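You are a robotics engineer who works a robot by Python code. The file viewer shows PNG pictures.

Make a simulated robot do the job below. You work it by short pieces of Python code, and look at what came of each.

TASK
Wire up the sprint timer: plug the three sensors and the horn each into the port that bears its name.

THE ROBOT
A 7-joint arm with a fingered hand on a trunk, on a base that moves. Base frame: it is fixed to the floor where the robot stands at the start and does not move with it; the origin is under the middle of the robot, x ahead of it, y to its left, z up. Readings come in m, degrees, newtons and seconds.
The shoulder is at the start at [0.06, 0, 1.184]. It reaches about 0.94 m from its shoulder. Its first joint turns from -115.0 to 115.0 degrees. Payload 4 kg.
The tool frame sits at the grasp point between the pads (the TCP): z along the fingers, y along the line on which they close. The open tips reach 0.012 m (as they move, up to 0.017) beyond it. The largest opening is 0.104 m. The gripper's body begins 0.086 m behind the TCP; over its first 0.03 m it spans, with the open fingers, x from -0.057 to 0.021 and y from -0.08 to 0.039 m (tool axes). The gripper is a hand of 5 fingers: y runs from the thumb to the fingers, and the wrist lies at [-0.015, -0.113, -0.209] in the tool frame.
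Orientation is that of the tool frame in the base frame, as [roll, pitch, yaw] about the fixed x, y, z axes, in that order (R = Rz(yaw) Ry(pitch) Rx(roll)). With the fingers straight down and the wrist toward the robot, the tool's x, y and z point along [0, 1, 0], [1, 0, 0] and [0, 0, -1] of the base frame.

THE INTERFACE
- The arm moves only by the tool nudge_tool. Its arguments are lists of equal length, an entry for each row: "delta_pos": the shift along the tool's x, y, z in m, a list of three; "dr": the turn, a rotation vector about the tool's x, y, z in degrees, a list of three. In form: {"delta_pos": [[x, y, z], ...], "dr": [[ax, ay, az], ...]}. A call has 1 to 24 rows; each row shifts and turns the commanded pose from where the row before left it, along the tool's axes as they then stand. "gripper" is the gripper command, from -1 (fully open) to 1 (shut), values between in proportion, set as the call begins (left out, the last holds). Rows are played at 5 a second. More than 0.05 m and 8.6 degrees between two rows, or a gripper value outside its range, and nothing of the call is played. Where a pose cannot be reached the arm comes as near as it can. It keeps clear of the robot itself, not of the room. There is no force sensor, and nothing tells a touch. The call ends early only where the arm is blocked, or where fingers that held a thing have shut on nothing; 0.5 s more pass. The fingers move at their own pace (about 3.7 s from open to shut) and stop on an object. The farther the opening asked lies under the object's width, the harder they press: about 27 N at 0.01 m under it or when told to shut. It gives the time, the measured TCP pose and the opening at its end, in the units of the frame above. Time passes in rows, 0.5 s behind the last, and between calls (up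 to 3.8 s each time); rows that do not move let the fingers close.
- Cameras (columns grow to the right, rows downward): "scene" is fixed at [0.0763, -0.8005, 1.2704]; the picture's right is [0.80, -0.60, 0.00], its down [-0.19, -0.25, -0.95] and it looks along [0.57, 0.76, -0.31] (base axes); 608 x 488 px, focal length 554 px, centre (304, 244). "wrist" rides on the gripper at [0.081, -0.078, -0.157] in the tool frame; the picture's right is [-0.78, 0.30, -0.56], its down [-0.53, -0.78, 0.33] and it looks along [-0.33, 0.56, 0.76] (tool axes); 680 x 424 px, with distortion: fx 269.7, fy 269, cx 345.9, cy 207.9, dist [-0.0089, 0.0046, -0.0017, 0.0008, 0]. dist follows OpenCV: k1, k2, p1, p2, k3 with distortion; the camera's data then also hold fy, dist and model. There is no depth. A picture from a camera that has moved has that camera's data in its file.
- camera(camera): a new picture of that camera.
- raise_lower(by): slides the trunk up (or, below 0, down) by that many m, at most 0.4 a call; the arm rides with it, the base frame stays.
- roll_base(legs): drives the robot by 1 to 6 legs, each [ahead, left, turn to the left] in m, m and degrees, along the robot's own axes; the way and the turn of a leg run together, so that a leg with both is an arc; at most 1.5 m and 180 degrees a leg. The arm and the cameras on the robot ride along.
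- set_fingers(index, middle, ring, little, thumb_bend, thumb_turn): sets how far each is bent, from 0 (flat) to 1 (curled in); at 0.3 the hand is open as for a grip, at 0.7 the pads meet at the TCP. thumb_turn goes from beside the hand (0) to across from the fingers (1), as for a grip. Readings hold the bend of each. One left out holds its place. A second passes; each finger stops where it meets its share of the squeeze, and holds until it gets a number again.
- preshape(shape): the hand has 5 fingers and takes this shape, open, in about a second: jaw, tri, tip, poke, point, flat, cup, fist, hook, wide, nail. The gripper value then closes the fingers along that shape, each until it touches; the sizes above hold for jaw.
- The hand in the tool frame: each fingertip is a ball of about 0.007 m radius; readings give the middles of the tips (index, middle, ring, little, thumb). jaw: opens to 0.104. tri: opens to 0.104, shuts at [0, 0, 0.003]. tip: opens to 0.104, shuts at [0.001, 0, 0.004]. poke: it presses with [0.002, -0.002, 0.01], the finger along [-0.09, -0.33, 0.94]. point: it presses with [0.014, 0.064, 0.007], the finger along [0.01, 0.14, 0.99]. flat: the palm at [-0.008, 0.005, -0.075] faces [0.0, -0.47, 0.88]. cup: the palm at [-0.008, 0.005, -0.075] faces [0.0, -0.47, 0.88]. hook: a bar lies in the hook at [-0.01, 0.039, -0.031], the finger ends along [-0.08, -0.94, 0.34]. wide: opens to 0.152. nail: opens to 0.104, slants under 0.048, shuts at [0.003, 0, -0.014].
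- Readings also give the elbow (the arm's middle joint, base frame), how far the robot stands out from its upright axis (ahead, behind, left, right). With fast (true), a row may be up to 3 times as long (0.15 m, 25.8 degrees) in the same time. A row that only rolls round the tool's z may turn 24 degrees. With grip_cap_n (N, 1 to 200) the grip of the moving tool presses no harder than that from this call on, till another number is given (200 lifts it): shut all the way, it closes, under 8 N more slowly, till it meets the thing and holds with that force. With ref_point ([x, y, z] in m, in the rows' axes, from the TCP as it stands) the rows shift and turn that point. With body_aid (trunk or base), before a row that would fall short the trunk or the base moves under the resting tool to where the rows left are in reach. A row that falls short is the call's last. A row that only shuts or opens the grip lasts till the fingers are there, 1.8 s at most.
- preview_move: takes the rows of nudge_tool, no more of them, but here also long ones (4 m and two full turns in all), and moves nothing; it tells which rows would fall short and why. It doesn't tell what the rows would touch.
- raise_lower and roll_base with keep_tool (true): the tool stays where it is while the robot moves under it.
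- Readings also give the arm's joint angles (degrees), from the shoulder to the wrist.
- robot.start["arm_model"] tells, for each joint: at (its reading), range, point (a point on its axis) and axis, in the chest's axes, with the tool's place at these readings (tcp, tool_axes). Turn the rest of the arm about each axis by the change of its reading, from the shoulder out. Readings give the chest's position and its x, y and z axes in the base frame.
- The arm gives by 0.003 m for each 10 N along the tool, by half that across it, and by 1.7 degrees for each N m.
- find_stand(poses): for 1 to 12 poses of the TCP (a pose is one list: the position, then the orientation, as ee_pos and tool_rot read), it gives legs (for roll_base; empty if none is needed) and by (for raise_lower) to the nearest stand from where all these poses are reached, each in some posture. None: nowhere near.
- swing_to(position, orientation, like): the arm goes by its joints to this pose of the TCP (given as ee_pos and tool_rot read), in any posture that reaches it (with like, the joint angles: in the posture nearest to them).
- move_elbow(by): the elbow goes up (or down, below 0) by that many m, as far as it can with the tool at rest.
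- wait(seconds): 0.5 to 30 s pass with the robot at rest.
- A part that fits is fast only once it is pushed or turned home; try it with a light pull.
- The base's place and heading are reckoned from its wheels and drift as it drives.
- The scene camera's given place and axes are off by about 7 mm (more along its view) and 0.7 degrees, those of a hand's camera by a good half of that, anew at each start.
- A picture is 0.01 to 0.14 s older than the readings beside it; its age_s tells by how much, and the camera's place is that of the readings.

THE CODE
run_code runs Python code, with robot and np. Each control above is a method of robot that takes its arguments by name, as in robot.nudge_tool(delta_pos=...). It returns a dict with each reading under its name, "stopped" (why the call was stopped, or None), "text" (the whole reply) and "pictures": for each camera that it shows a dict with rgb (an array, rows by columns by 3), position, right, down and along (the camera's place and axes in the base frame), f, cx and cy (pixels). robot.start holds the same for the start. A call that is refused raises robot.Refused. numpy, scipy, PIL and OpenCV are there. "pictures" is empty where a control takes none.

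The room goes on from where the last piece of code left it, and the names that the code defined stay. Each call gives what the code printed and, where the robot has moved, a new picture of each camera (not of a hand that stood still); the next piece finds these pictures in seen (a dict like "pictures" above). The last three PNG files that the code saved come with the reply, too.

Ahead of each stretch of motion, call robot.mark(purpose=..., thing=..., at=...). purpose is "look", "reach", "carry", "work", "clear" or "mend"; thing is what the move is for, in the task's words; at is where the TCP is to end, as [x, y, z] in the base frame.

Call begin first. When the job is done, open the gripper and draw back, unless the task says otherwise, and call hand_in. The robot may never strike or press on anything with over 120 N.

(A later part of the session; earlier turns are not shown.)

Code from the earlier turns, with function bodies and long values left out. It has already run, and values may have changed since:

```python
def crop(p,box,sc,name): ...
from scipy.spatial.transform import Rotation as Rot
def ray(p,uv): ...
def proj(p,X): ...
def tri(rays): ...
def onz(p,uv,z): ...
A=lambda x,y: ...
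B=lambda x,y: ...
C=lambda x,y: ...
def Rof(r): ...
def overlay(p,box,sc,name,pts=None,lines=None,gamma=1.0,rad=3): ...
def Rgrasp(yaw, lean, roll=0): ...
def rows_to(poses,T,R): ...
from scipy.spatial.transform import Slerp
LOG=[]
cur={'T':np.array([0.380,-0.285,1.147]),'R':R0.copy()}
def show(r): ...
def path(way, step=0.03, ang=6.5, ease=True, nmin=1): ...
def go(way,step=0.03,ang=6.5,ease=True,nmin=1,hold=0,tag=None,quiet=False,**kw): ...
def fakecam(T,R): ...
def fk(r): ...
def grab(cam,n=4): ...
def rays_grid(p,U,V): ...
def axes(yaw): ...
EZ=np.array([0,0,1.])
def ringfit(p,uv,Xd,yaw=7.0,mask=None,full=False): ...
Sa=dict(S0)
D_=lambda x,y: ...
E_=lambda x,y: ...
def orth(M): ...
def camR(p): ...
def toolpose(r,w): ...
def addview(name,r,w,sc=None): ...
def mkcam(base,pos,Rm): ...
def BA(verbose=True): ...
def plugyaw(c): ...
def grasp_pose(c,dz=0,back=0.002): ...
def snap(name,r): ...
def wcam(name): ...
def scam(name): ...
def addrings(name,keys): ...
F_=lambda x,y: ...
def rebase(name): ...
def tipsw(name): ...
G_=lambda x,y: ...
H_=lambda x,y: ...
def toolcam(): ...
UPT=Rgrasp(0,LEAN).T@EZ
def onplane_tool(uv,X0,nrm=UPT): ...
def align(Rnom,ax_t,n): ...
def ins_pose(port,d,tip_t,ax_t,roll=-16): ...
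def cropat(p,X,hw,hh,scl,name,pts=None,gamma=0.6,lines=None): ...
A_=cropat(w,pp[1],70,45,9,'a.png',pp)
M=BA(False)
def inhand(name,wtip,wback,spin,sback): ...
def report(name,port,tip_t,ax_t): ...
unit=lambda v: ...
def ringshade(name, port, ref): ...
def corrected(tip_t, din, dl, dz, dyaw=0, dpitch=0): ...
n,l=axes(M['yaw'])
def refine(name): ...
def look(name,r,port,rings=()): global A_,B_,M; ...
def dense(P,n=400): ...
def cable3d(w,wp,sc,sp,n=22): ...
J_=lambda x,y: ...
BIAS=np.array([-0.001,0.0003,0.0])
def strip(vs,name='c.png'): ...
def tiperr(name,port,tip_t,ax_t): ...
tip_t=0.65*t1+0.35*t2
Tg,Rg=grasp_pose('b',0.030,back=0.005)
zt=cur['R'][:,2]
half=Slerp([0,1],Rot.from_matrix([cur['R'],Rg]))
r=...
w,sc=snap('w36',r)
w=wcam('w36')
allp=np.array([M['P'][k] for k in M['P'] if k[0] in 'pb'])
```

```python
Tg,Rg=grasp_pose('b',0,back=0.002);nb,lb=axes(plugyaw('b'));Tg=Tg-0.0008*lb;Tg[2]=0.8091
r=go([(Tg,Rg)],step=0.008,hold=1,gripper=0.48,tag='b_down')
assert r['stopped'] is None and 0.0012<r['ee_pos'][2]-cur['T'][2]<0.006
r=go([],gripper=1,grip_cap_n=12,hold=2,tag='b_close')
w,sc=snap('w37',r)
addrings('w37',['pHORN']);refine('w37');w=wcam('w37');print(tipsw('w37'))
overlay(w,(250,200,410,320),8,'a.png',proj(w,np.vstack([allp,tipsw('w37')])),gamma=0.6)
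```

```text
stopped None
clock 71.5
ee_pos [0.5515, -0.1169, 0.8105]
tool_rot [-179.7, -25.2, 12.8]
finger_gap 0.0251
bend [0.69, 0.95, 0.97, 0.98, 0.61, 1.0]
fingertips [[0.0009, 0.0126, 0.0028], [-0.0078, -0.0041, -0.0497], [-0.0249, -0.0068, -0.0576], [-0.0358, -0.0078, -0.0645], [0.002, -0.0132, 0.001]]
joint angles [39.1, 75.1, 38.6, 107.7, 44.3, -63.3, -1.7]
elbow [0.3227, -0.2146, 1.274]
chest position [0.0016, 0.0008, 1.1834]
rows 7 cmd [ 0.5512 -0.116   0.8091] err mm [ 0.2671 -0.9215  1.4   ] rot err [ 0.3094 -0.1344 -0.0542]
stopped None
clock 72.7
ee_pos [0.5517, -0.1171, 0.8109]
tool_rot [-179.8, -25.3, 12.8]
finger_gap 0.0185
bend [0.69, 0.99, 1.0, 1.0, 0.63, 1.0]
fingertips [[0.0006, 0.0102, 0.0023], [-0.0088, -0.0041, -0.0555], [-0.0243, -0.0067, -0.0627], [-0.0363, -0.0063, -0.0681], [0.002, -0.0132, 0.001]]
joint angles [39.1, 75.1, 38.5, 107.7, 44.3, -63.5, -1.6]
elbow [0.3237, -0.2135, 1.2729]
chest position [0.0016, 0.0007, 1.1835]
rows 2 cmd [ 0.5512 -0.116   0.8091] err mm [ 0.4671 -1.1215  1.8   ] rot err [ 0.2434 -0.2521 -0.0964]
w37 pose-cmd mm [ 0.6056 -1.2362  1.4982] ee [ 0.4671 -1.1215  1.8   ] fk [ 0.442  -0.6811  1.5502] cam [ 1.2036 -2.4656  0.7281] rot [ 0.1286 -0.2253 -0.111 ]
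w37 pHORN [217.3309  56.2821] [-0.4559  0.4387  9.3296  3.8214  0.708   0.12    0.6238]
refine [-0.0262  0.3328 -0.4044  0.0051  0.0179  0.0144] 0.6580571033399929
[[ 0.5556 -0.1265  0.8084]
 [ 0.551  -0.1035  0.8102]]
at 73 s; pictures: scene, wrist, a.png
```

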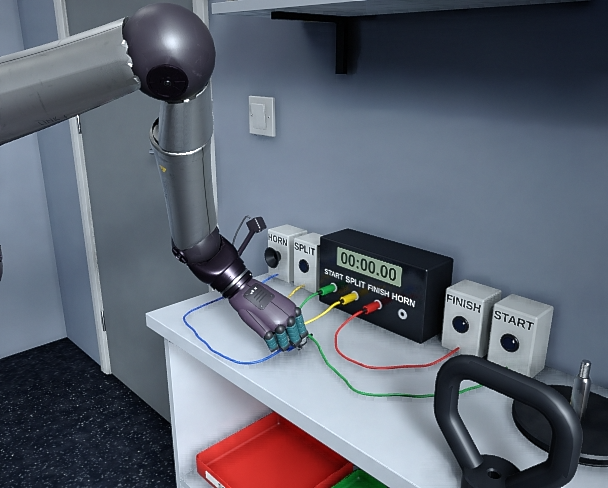

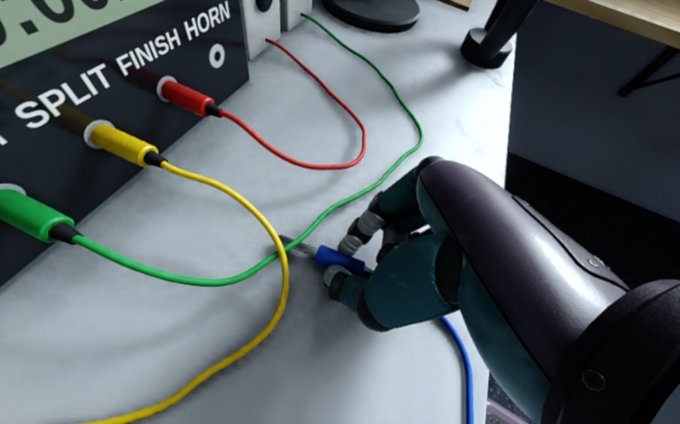

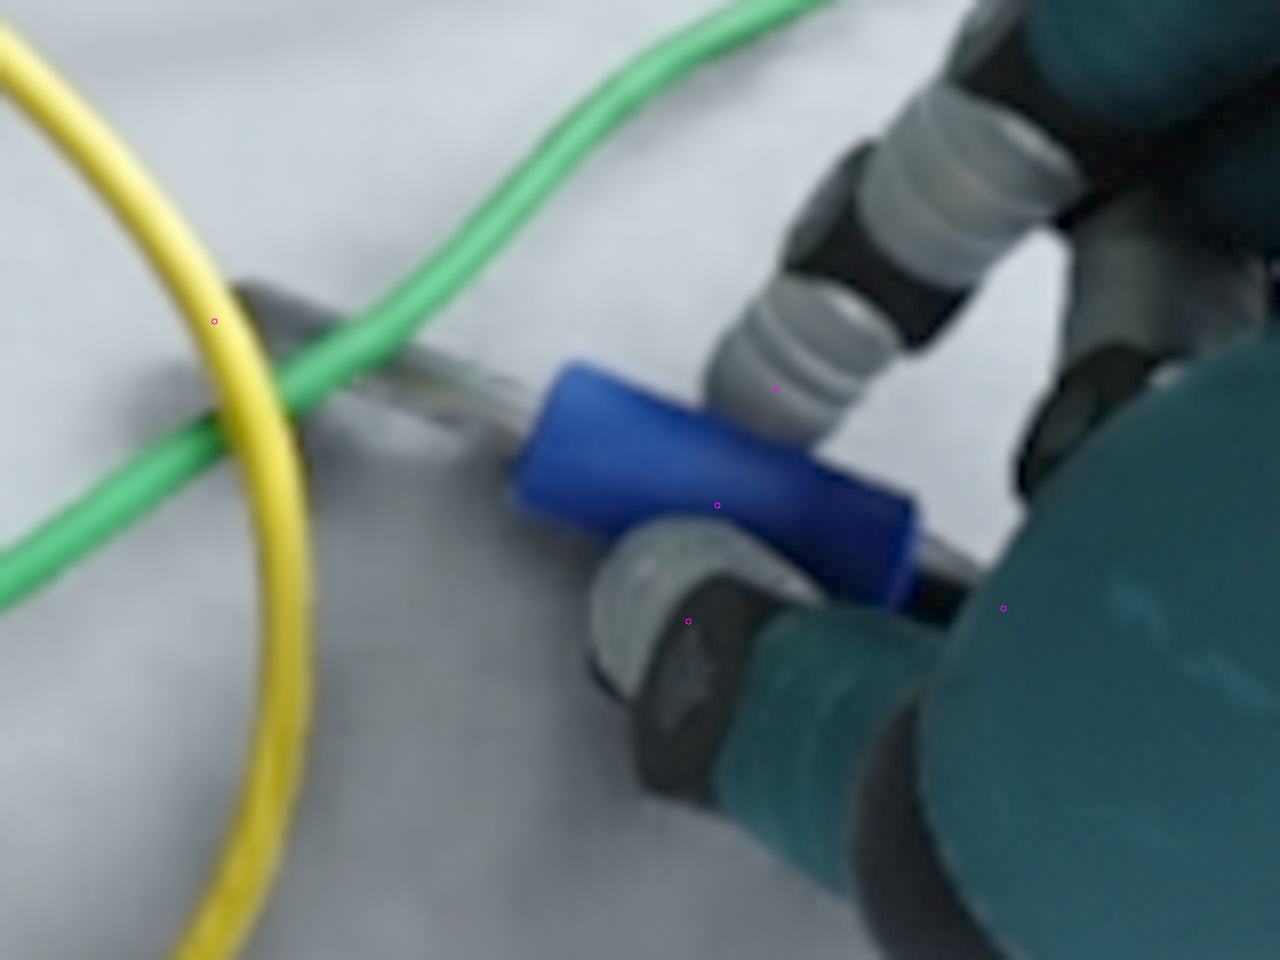

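```python
T,R=M['pose']['w37']
tip_t=R.T@(onz(w,H_(212,298),M['zp']+0.0003)-T);back_t=R.T@(onz(w,H_(893,567),M['zp']+0.0003)-T);ax_t=unit(tip_t-back_t);print(tip_t,back_t,np.linalg.norm(tip_t-back_t))
X0=(tip_t+back_t)/2
Ti,Ri=ins_pose('pHORN',-0.008,tip_t,ax_t)
robot.mark(purpose='carry',thing='horn plug (blue)',at=Ti.tolist())
c0=cur['T'].copy();Rc=cur['R']
r=go([(c0+0.0055*EZ,Rc),(c0+0.007*EZ-0.017*nb,Rc),(c0+0.014*EZ-0.024*nb,Rc)],step=0.005,tag='b_lift')
w,sc=snap('w38',r);addrings('w38',['pHORN']);refine('w38');w=wcam('w38')
T,R=M['pose']['w38']
overlay(w,(250,200,410,320),8,'a.png',proj(w,np.vstack([T+R@tip_t,T+R@back_t,tipsw('w38')])),gamma=0.6)
B_=cropat(sc,T+R@X0,35,28,16,'b.png',np.vstack([T+R@tip_t,T+R@back_t]),gamma=0.8)
```

```text
[ 0.0447 -0.0002  0.0234] [-0.0126 -0.0017 -0.0036] 0.06337092324136649
stopped None
clock 74.7
ee_pos [0.5269, -0.1229, 0.8218]
tool_rot [-180.0, -25.1, 12.9]
finger_gap 0.0135
bend [0.68, 1.0, 1.0, 1.0, 0.65, 1.0]
fingertips [[0.0007, 0.0108, 0.0033], [-0.0086, -0.0024, -0.0587], [-0.025, -0.0045, -0.0652], [-0.0357, -0.0059, -0.0699], [0.0005, -0.0132, 0.0036]]
joint angles [41.8, 72.9, 38.7, 113.0, 42.8, -64.7, 0.0]
elbow [0.3108, -0.225, 1.2871]
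chest position [0.002, 0.0004, 1.1839]
rows 8 cmd [ 0.5278 -0.1214  0.8231] err mm [-0.9463 -1.5303 -1.3   ] rot err [ 0.0224 -0.0975 -0.0814]
w38 pose-cmd mm [-0.5328 -1.3554 -0.7867] ee [-0.9463 -1.5303 -1.3   ] fk [-0.4595 -0.7339 -0.4998] cam [ 0.269  -2.0494 -0.1338] rot [ 0.0055 -0.0804 -0.0923]
w38 pHORN [193.106   60.8355] [ 0.4799 -0.1341  9.3428  3.8172  0.7253  0.1086  0.626 ]
refine [-0.064  -0.29    0.1942 -0.0019 -0.0103 -0.016 ] 0.3195153151614595
b.png (np.int64(255), np.int64(311), np.int64(325), np.int64(367)) 16
at 75 s; pictures: scene, wrist, a.png, b.png
```

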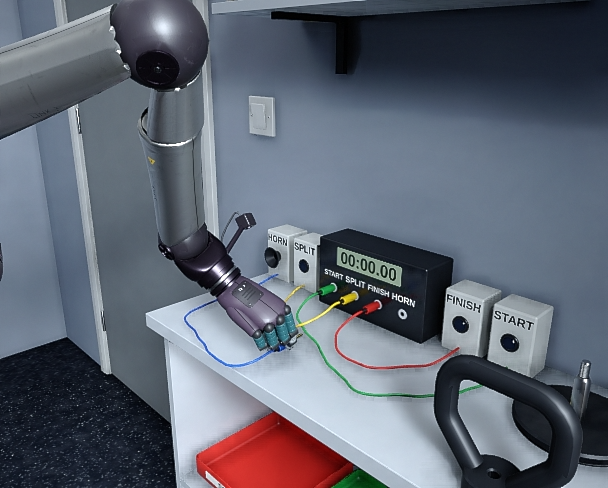

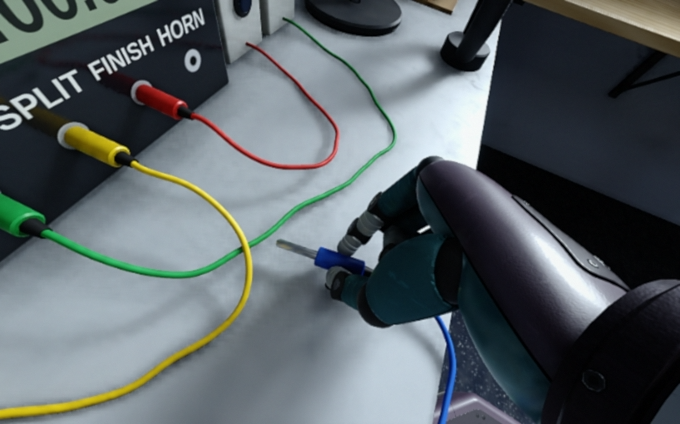

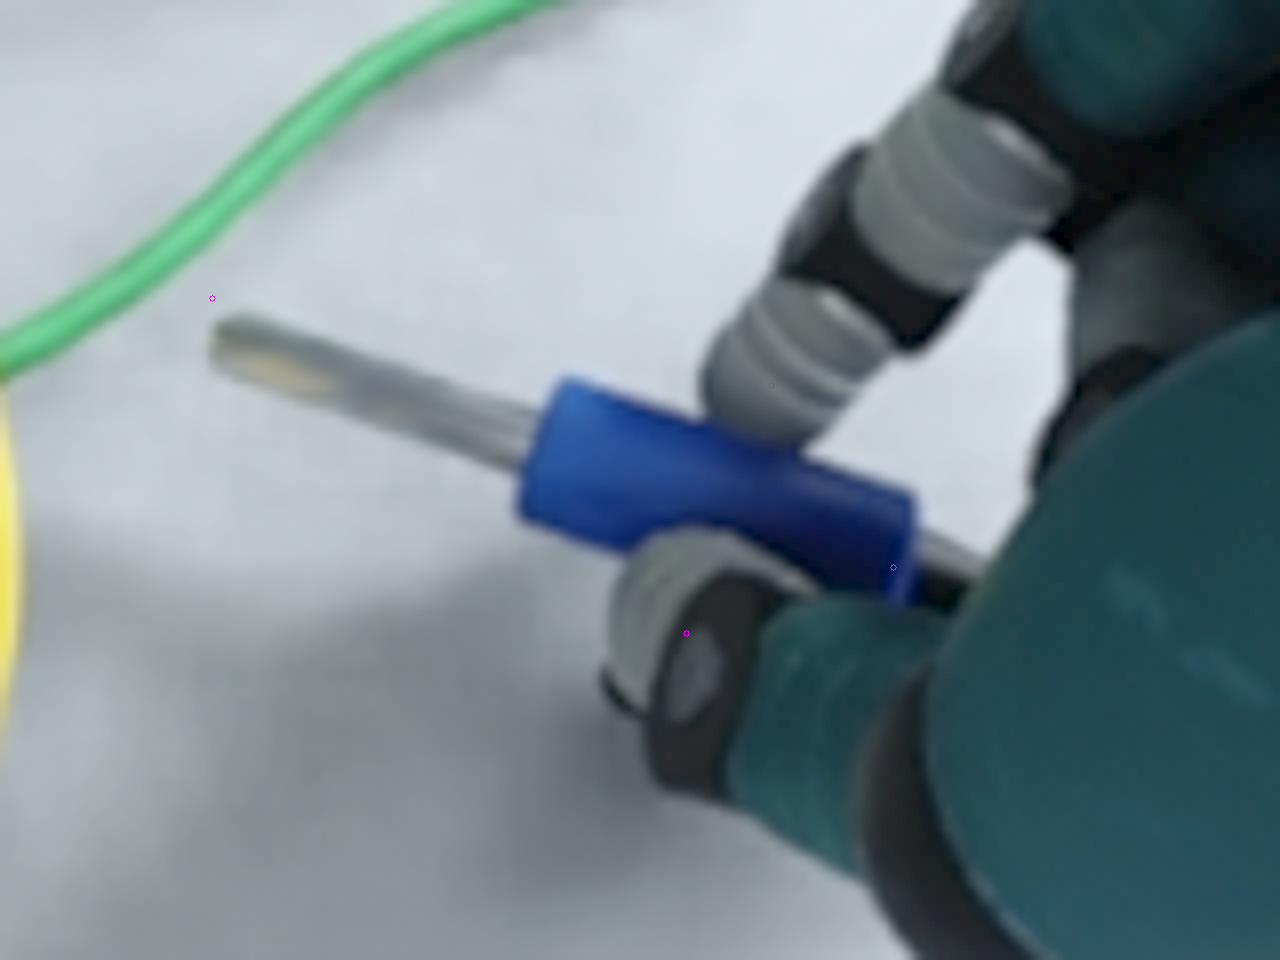

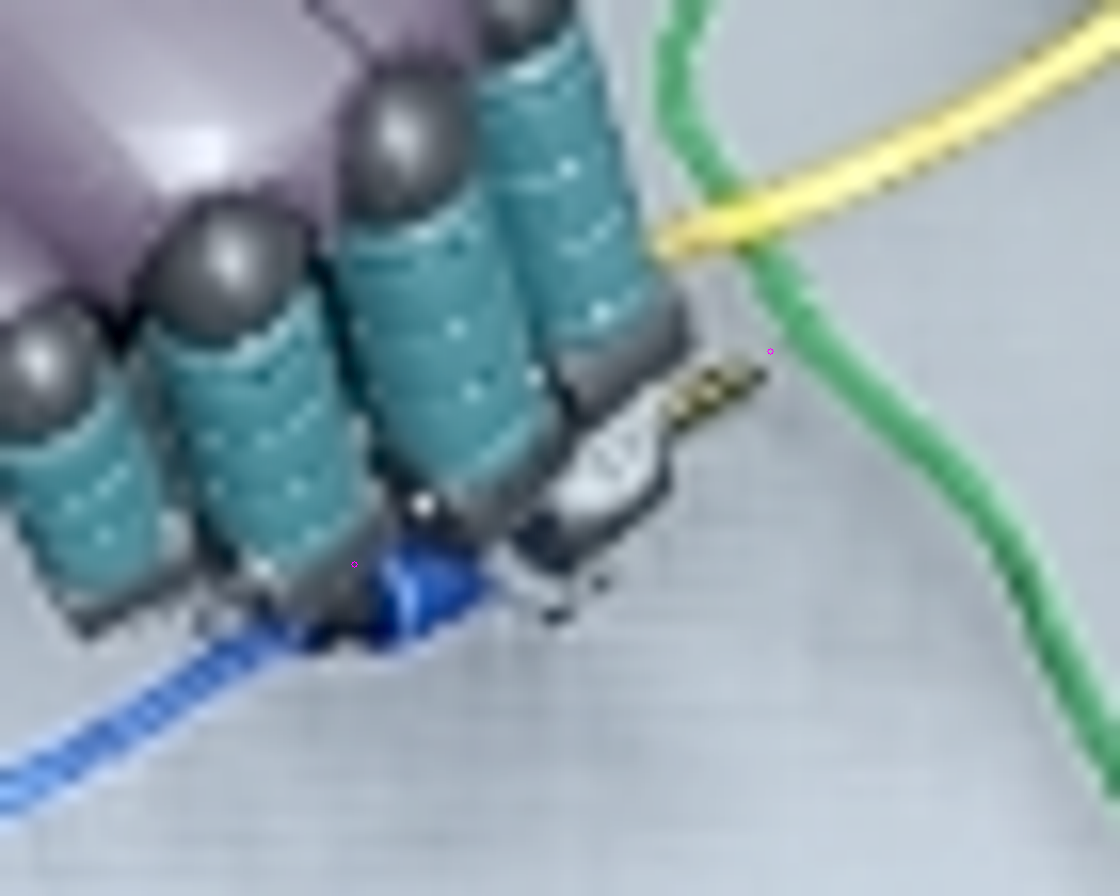

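```python
t1,b1=inhand('w38',H_(208,335),H_(893,563),B_(765,372),B_(365,597));print(t1,b1,np.linalg.norm(t1-b1))
t2=onplane_tool(H_(208,335),X0-0.0015*UPT);b2=onplane_tool(H_(893,563),X0-0.0015*UPT);print(t2,b2,np.linalg.norm(t2-b2))
tip_t=(t1+t2)/2+[0,0.0025,0];back_t=(b1+b2)/2-[0,0.0004,0];ax_t=unit(tip_t-back_t);X0=(tip_t+back_t)/2
Ti,Ri=ins_pose('pHORN',-0.008,tip_t,ax_t)
half=Slerp([0,1],Rot.from_matrix([cur['R'],Ri]));c0=cur['T'].copy()
r=go([(c0+0.042*EZ-0.010*l+0.010*n,half(0.2).as_matrix()),(Ti-0.070*n+0.035*l+0.042*EZ,half(0.65).as_matrix()),(Ti-BIAS-0.014*n+0.001*l+0.006*EZ,Ri),(Ti-BIAS,Ri)],step=0.015,ang=4,hold=2,tag='b_carry')
look('w39',r,'pHORN',['pHORN'])
```

```text
[ 0.0428 -0.002   0.0265] [-0.0142 -0.     -0.0009] 0.06333475106512598
[ 0.0433 -0.0029  0.0243] [-0.0134 -0.0007 -0.0022] 0.06262693974960684
stopped None
clock 78.7
ee_pos [0.6735, -0.2041, 0.8506]
tool_rot [162.3, -24.2, 16.1]
finger_gap 0.014
bend [0.68, 1.0, 1.0, 1.0, 0.65, 1.0]
fingertips [[0.0007, 0.0108, 0.0033], [-0.0086, -0.0024, -0.0587], [-0.025, -0.0045, -0.0652], [-0.0357, -0.0059, -0.0699], [0.0022, -0.0129, 0.0021]]
joint angles [31.5, 76.9, 35.4, 82.9, 50.6, -65.3, -16.6]
elbow [0.3537, -0.1786, 1.263]
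chest position [0.0025, 0.0004, 1.1834]
rows 18 cmd [ 0.6739 -0.2029  0.8496] err mm [-0.367  -1.1563  0.9535] rot err [-0.0783 -0.1469  0.1905]
w39 pose-cmd mm [-0.2831 -1.5105  1.5313] ee [-0.367  -1.1563  0.9535] fk [ 0.0588 -0.7155  2.    ] cam [-0.6926 -3.6988  2.0111] rot [-0.0104 -0.1931  0.1736]
w39 pHORN [265.3367 238.6305] [1.6828 1.4393 9.2358 3.8867 0.6678 0.3087 0.3948]
refine [-0.4582 -0.4887  0.1507 -0.0004 -0.0014 -0.0059] 0.9863825774910303
tip-port (in,left,up) mm [-8.037  -2.1701  1.8488] axis left,up deg [0.1678 0.1913]
a.png (np.int64(248), np.int64(209), np.int64(388), np.int64(299)) 9
b.png (np.int64(355), np.int64(293), np.int64(425), np.int64(349)) 16
at 79 s; pictures: scene, wrist, a.png, b.png
```

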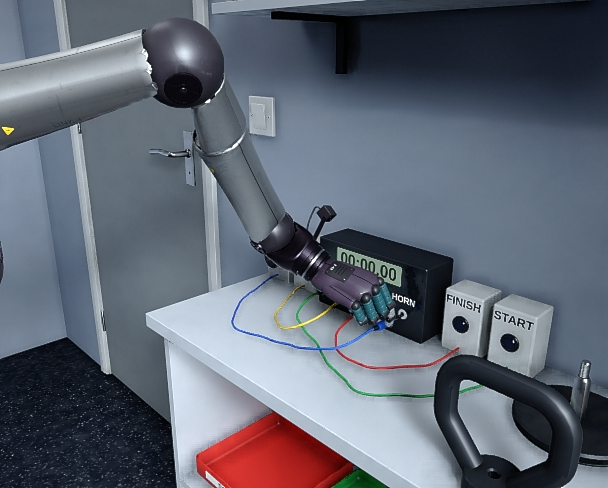

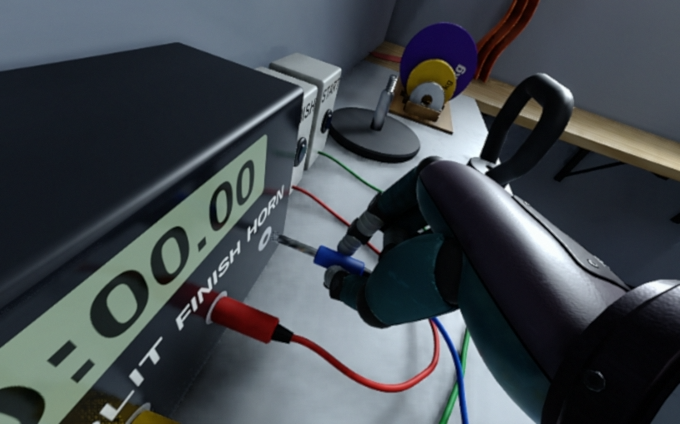

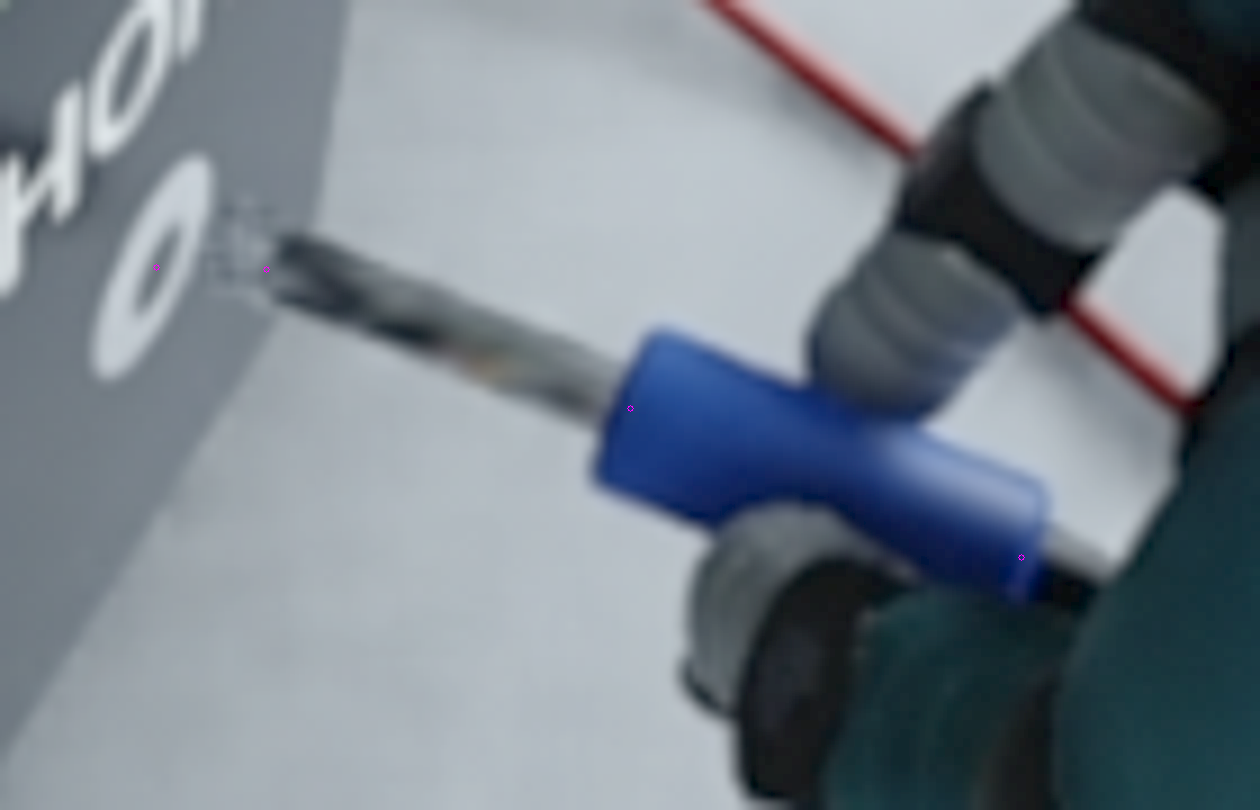

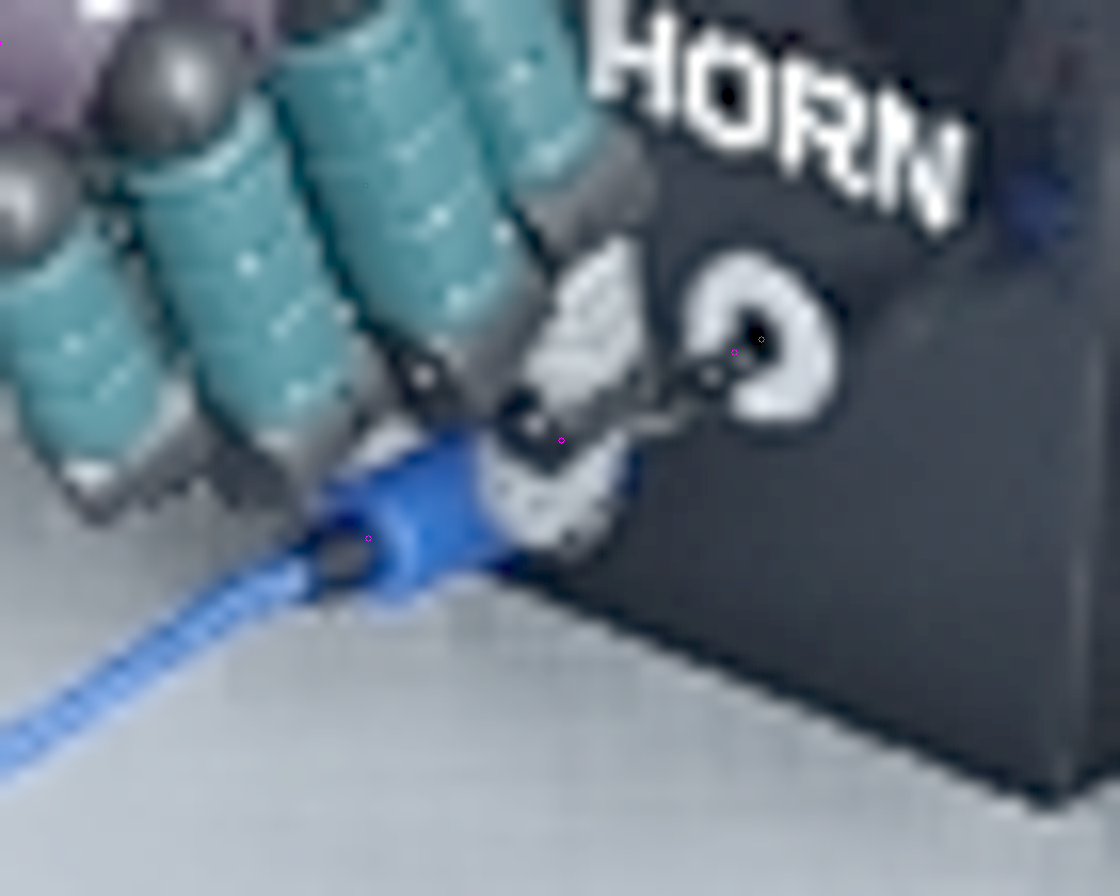

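```python
sp=ringshade('w39','pHORN',Sa);print(sp,B_(715,378))
t1,b1=inhand('w39',A_(262,257),A_(1017,562),sp,B_(366,545));print(t1,b1,np.linalg.norm(t1-b1));report('w39','pHORN',t1,unit(t1-b1))
t2=onplane_tool(A_(262,257),tip_t);b2=onplane_tool(A_(1017,562),back_t);print(t2,b2,np.linalg.norm(t2-b2));report('w39','pHORN',t2,unit(t2-b2))
assert np.linalg.norm(t1-t2)<0.0016
tip_t=0.75*t1+0.25*t2;back_t=(b1+b2)/2;ax_t=unit(tip_t-back_t)
e,a=tiperr('w39','pHORN',tip_t,ax_t);print(e,a)
robot.mark(purpose='work',thing='horn plug into the HORN port',at=(cur['T']+0.039*n).tolist())
Ta,Ra=corrected(tip_t,-e[0]-3.5,-0.95*e[1],-0.8*e[2],-a[0],-a[1])
r=go([(Ta,Ra),(Ta+0.009*n,Ra)],step=0.002,ang=1.5,hold=1,tag='b_enter')
look('w40',r,'pHORN')
```

```text
[0.  0.  0.  0.  0.  0.  0.  0.  0.  0.  0.  0.  0.  0.  0.  0.  0.  0.  0.  0.  0.  0.  0.  0.  0.  0.  0.  0.  0.2 0.6 0.9 0.9 0.8 0.5 0.2 0. ] -50.241132317284595
[400.5198 315.9835] [399.6875 316.625 ]
[0.0436 0.0012 0.0266] [-0.014  -0.001  -0.0009] 0.06377378759425767
tip-port (in,left,up) mm [-7.0936 -3.5269  1.355 ] axis left,up deg [-1.0977  0.3663]
[0.0437 0.0008 0.0257] [-0.0136 -0.0013 -0.0014] 0.06348749742491448
tip-port (in,left,up) mm [-7.3082 -2.9435  2.0783] axis left,up deg [-0.9733  0.522 ]
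[-7.1478 -3.38    1.5359] [-1.1748  0.2809]
stopped None
clock 80.5
ee_pos [0.6858, -0.1988, 0.8491]
tool_rot [162.2, -23.6, 17.0]
finger_gap 0.014
bend [0.68, 1.0, 1.0, 1.0, 0.65, 1.0]
fingertips [[0.0007, 0.0108, 0.0033], [-0.0086, -0.0024, -0.0587], [-0.025, -0.0045, -0.0652], [-0.0357, -0.0059, -0.0699], [0.0022, -0.0129, 0.0021]]
joint angles [30.2, 77.7, 35.3, 80.5, 51.2, -64.6, -18.5]
elbow [0.3538, -0.1727, 1.2557]
chest position [0.0026, 0.0005, 1.1834]
rows 9 cmd [ 0.6861 -0.1991  0.8487] err mm [-0.3027  0.2863  0.4337] rot err [-0.2985  0.1207 -0.1234]
w40 pose-cmd mm [-0.7125  0.1095  0.7137] ee [-0.3027  0.2863  0.4337] fk [-0.9707  0.4382  1.0604] cam [-1.1828 -0.8636  0.7372] rot [-0.3238  0.0383 -0.0856]
refine [0. 0. 0. 0. 0. 0.] 0.0
tip-port (in,left,up) mm [ 5.7835  1.6675 -0.8988] axis left,up deg [-0.2459 -0.2725]
a.png (np.int64(247), np.int64(209), np.int64(387), np.int64(299)) 9
b.png (np.int64(358), np.int64(291), np.int64(428), np.int64(347)) 16
at 81 s; pictures: scene, wrist, a.png, b.png
```

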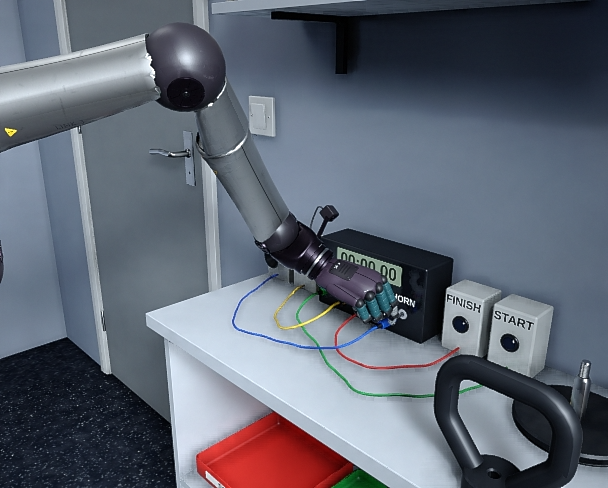

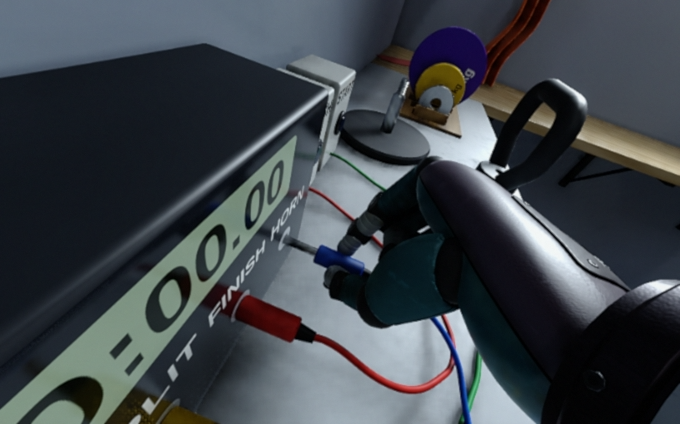

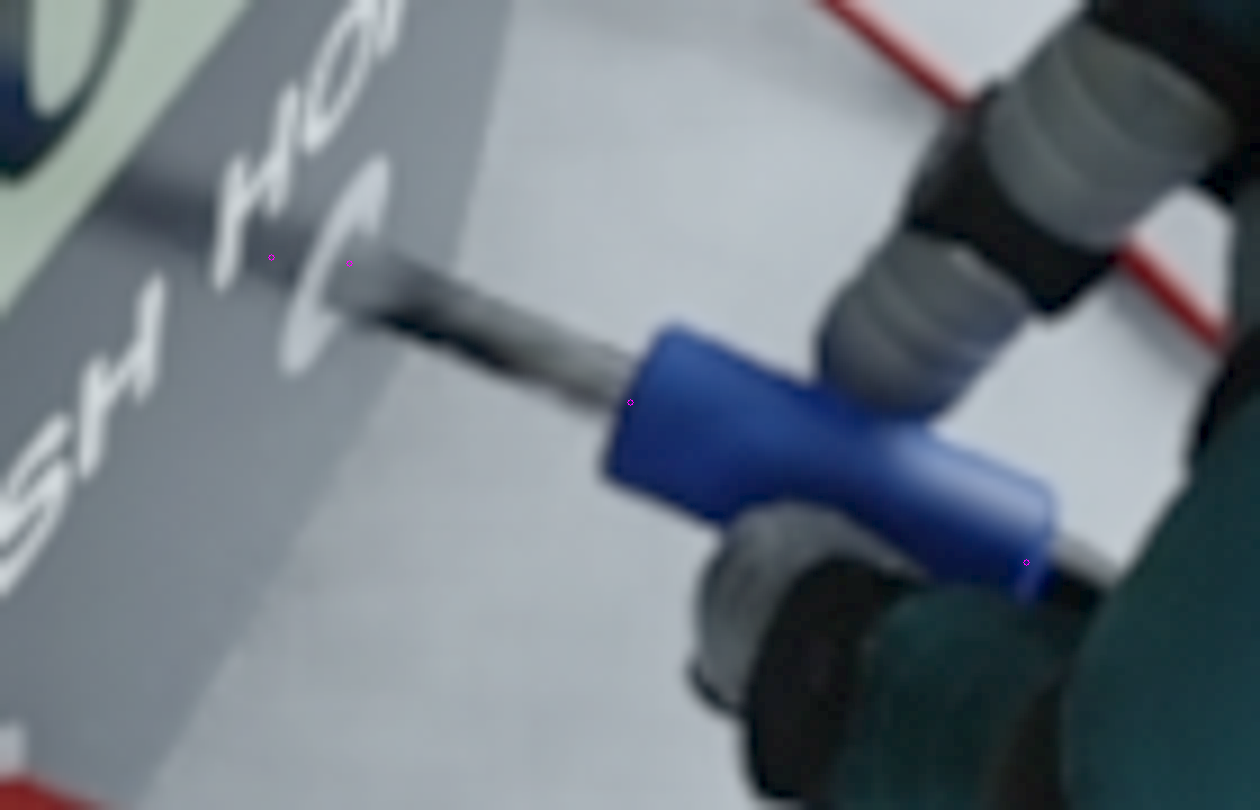

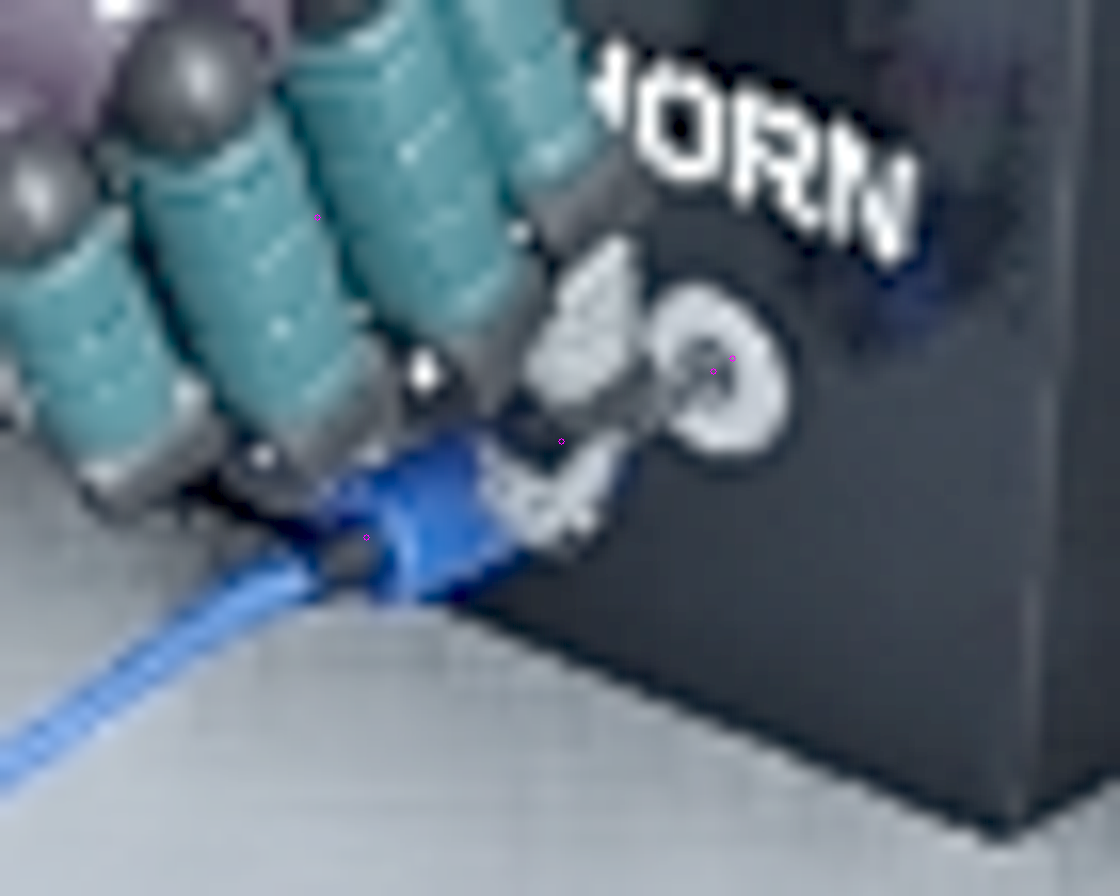

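```python
r=go([corrected(tip_t,17,-1.0,0.5)],step=0.005,tag='b_slide',quiet=True)
assert r['stopped'] is None
r=go([corrected(tip_t,17,0,0)],step=0.0025,hold=1,grip_cap_n=25,tag='b_push')
look('w41',r,'pHORN')
strip(['w11','w25','w33','w41'])
```

```text
stopped None
clock 84.4
ee_pos [0.7199, -0.1962, 0.8504]
tool_rot [162.5, -23.9, 17.1]
finger_gap 0.0077
bend [0.7, 0.96, 0.98, 0.99, 0.67, 1.0]
fingertips [[0.0018, 0.0069, 0.003], [-0.0081, -0.0031, -0.0515], [-0.0249, -0.0074, -0.0588], [-0.037, -0.0081, -0.0655], [0.0006, -0.008, 0.0021]]
joint angles [28.2, 80.5, 37.0, 72.3, 53.2, -62.9, -24.0]
elbow [0.3648, -0.166, 1.242]
chest position [0.0023, 0.0001, 1.1837]
rows 9 cmd [ 0.7199 -0.1955  0.8492] err mm [-0.0272 -0.706   1.2337] rot err [ 0.052  -0.0858  0.0973]
w41 pose-cmd mm [-0.7472 -0.8251  1.5371] ee [-0.0272 -0.706   1.2337] fk [-0.8787 -0.9558  1.4031] cam [-2.1369 -0.8642  2.4542] rot [ 0.006  -0.0744  0.0911]
refine [0. 0. 0. 0. 0. 0.] 0.0
tip-port (in,left,up) mm [39.6396 -0.0696  0.5578] axis left,up deg [-0.068  -0.1175]
a.png (np.int64(247), np.int64(209), np.int64(387), np.int64(299)) 9
b.png (np.int64(371), np.int64(284), np.int64(441), np.int64(340)) 16
at 84 s; pictures: scene, wrist, a.png, b.png, c.png
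```

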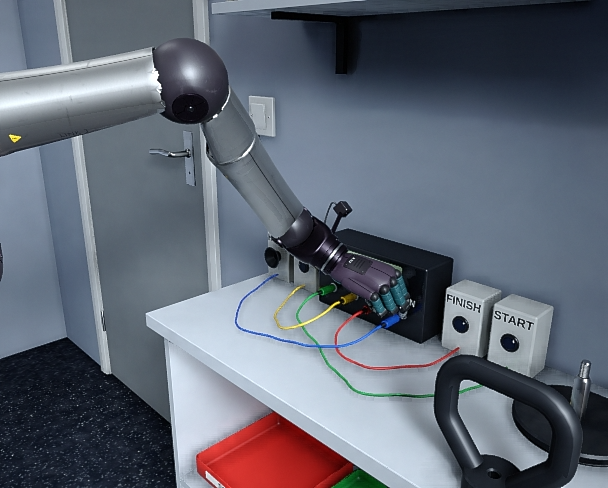

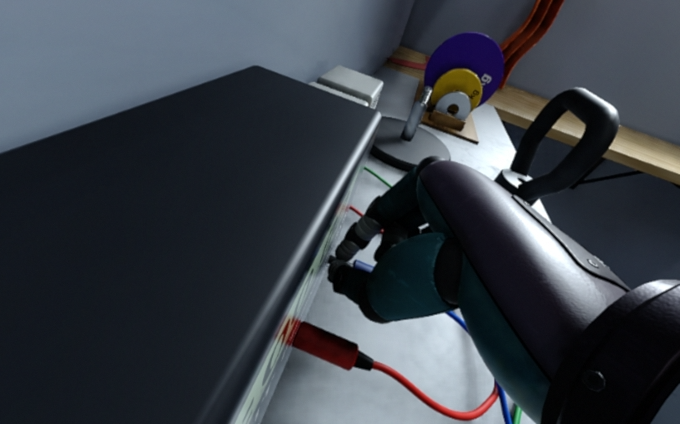

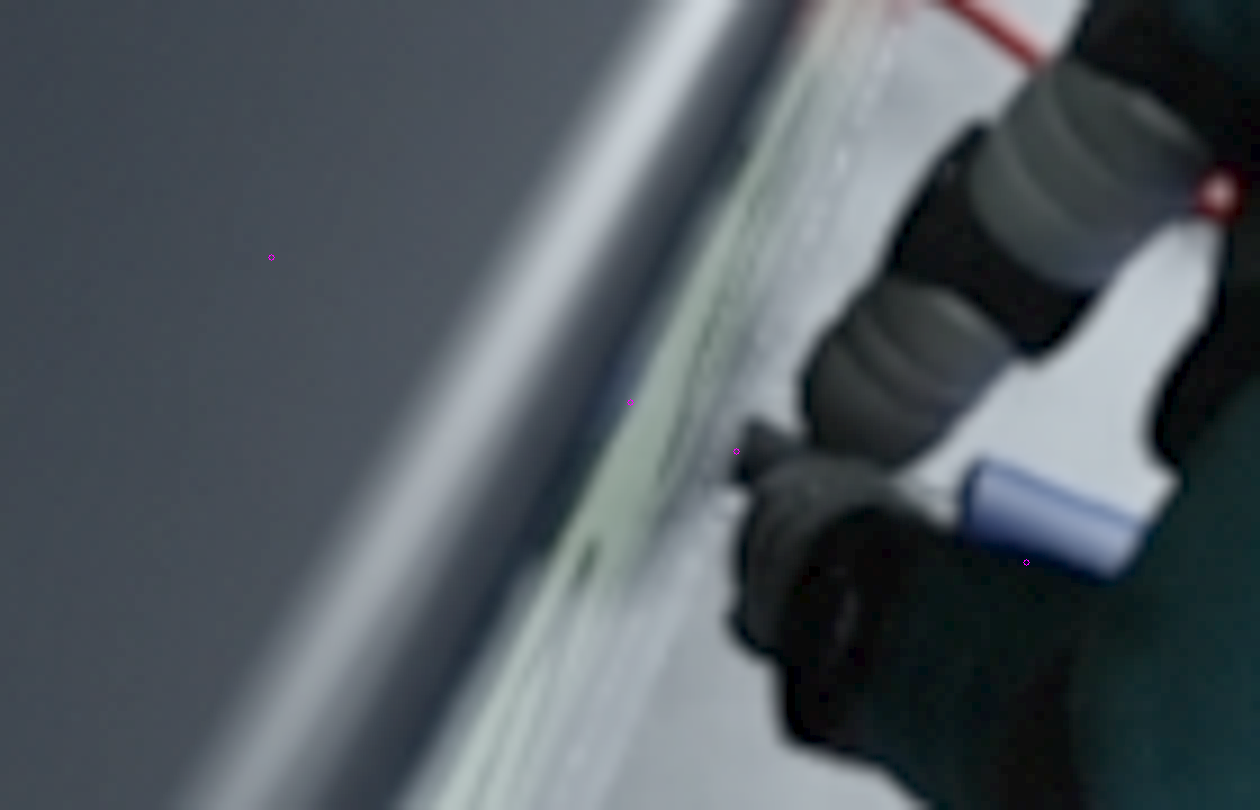

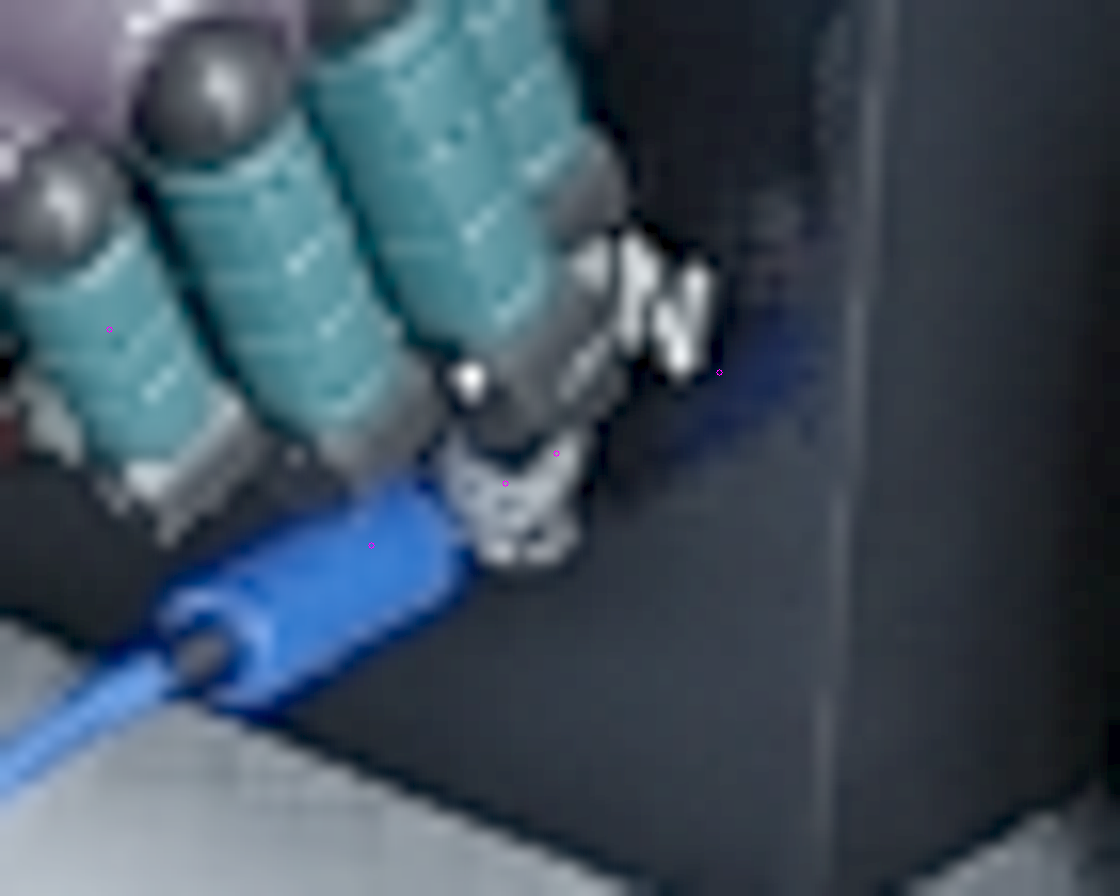

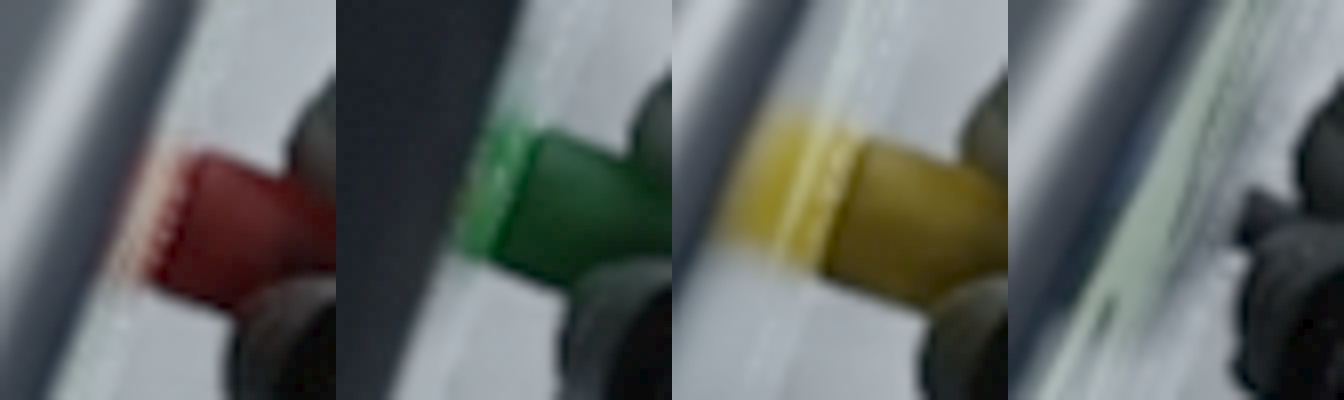

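```python
for x in LOG:
    if x['tag'] in('g_slide','y_slide','b_enter','b_slide','b_push'):
        q=x['r'];print(x['tag'],q['clock'],q['chest position'],1000*(np.array(q['ee_pos'])-x['T']),q['finger_gap'],q['bend'],q['fingertips'][0],q['fingertips'][4])
w=wcam('w41');sc=scam('w41')
def rel(X):
    e=X-M['P']['pHORN'];return 1000*np.array([e@n,e@l,e[2]])
print('tips',[rel(x) for x in tipsw('w41')])
def onl(p,uv,dl=0):
    o,d=ray(p,uv);return o+d*((M['P']['pHORN']+dl*l-o)@l)/(d@l)
for nm,uv in(('back',B_(222,645)),('mid',B_(318,595)),('front',B_(412,540))):print(nm,rel(onl(sc,uv)))
print(tri([ray(w,A_(955,530)),ray(sc,B_(412,540))]),rel(tri([ray(w,A_(955,530)),ray(sc,B_(412,540))])[0]))
def cyl(p,X0,X1,rad):
    a=unit(X1-X0);u=unit(np.cross(a,EZ));v=np.cross(a,u);th=np.linspace(0,2*np.pi,25)[:,None]
    return [proj(p,X+rad*(np.cos(th)*u+np.sin(th)*v)) for X in(X0,X1)]+[proj(p,np.array([X0,X1]))]
PH=M['P']['pHORN']
A2=cropat(w,PH-0.015*n,45,35,13,'a.png',np.vstack([PH,tipsw('w41')]),gamma=0.45,lines=cyl(w,PH-0.019*n,PH-0.052*n,0.0066))
B2=cropat(sc,PH-0.025*n,30,24,18,'b.png',np.vstack([PH,tipsw('w41')]),gamma=0.6,lines=cyl(sc,PH-0.019*n,PH-0.052*n,0.0066))
```

```text
g_slide 41.8 [0.0016, 0.0006, 1.1843] [-1.1369  0.0199 -0.8321] 0.0087 [0.68, 1.0, 1.0, 1.0, 0.66, 1.0] [0.001, 0.01, 0.0041] [-0.0003, -0.013, 0.0033]
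y_slide 60.7 [0.0025, 0.0007, 1.1838] [-1.2552 -0.9408 -0.6207] 0.0071 [0.67, 1.0, 1.0, 1.0, 0.66, 1.0] [0.0009, 0.0093, 0.0031] [0.0002, -0.0128, 0.0027]
b_enter 80.5 [0.0026, 0.0005, 1.1834] [-0.3027  0.2863  0.4337] 0.014 [0.68, 1.0, 1.0, 1.0, 0.65, 1.0] [0.0007, 0.0108, 0.0033] [0.0022, -0.0129, 0.0021]
b_slide 82.0 [0.0001, 0.0001, 1.1848] [-4.3823 -0.6144  1.3337] 0.0124 [0.69, 1.0, 1.0, 1.0, 0.66, 1.0] [0.0011, 0.0095, 0.0031] [-0.0012, -0.0108, 0.002]
b_push 84.4 [0.0023, 0.0001, 1.1837] [-0.0272 -0.706   1.2337] 0.0077 [0.7, 0.96, 0.98, 0.99, 0.67, 1.0] [0.0018, 0.0069, 0.003] [0.0006, -0.008, 0.0021]
tips [array([-7.9158, -6.3635,  5.5942]), array([-9.9012,  7.9828,  1.786 ])]
back [-49.4202   0.      -2.4204]
mid [-32.9934   0.      -2.2202]
front [-16.6061   0.      -1.276 ]
(array([ 0.7124, -0.1991,  0.8448]), [1.3447231210676081e-05, 1.344723121060594e-05]) [-18.1505  -1.1178  -0.3518]
a.png (np.int64(304), np.int64(232), np.int64(394), np.int64(302)) 13
b.png (np.int64(364), np.int64(295), np.int64(424), np.int64(343)) 18
at 84 s; pictures: a.png, b.png
```

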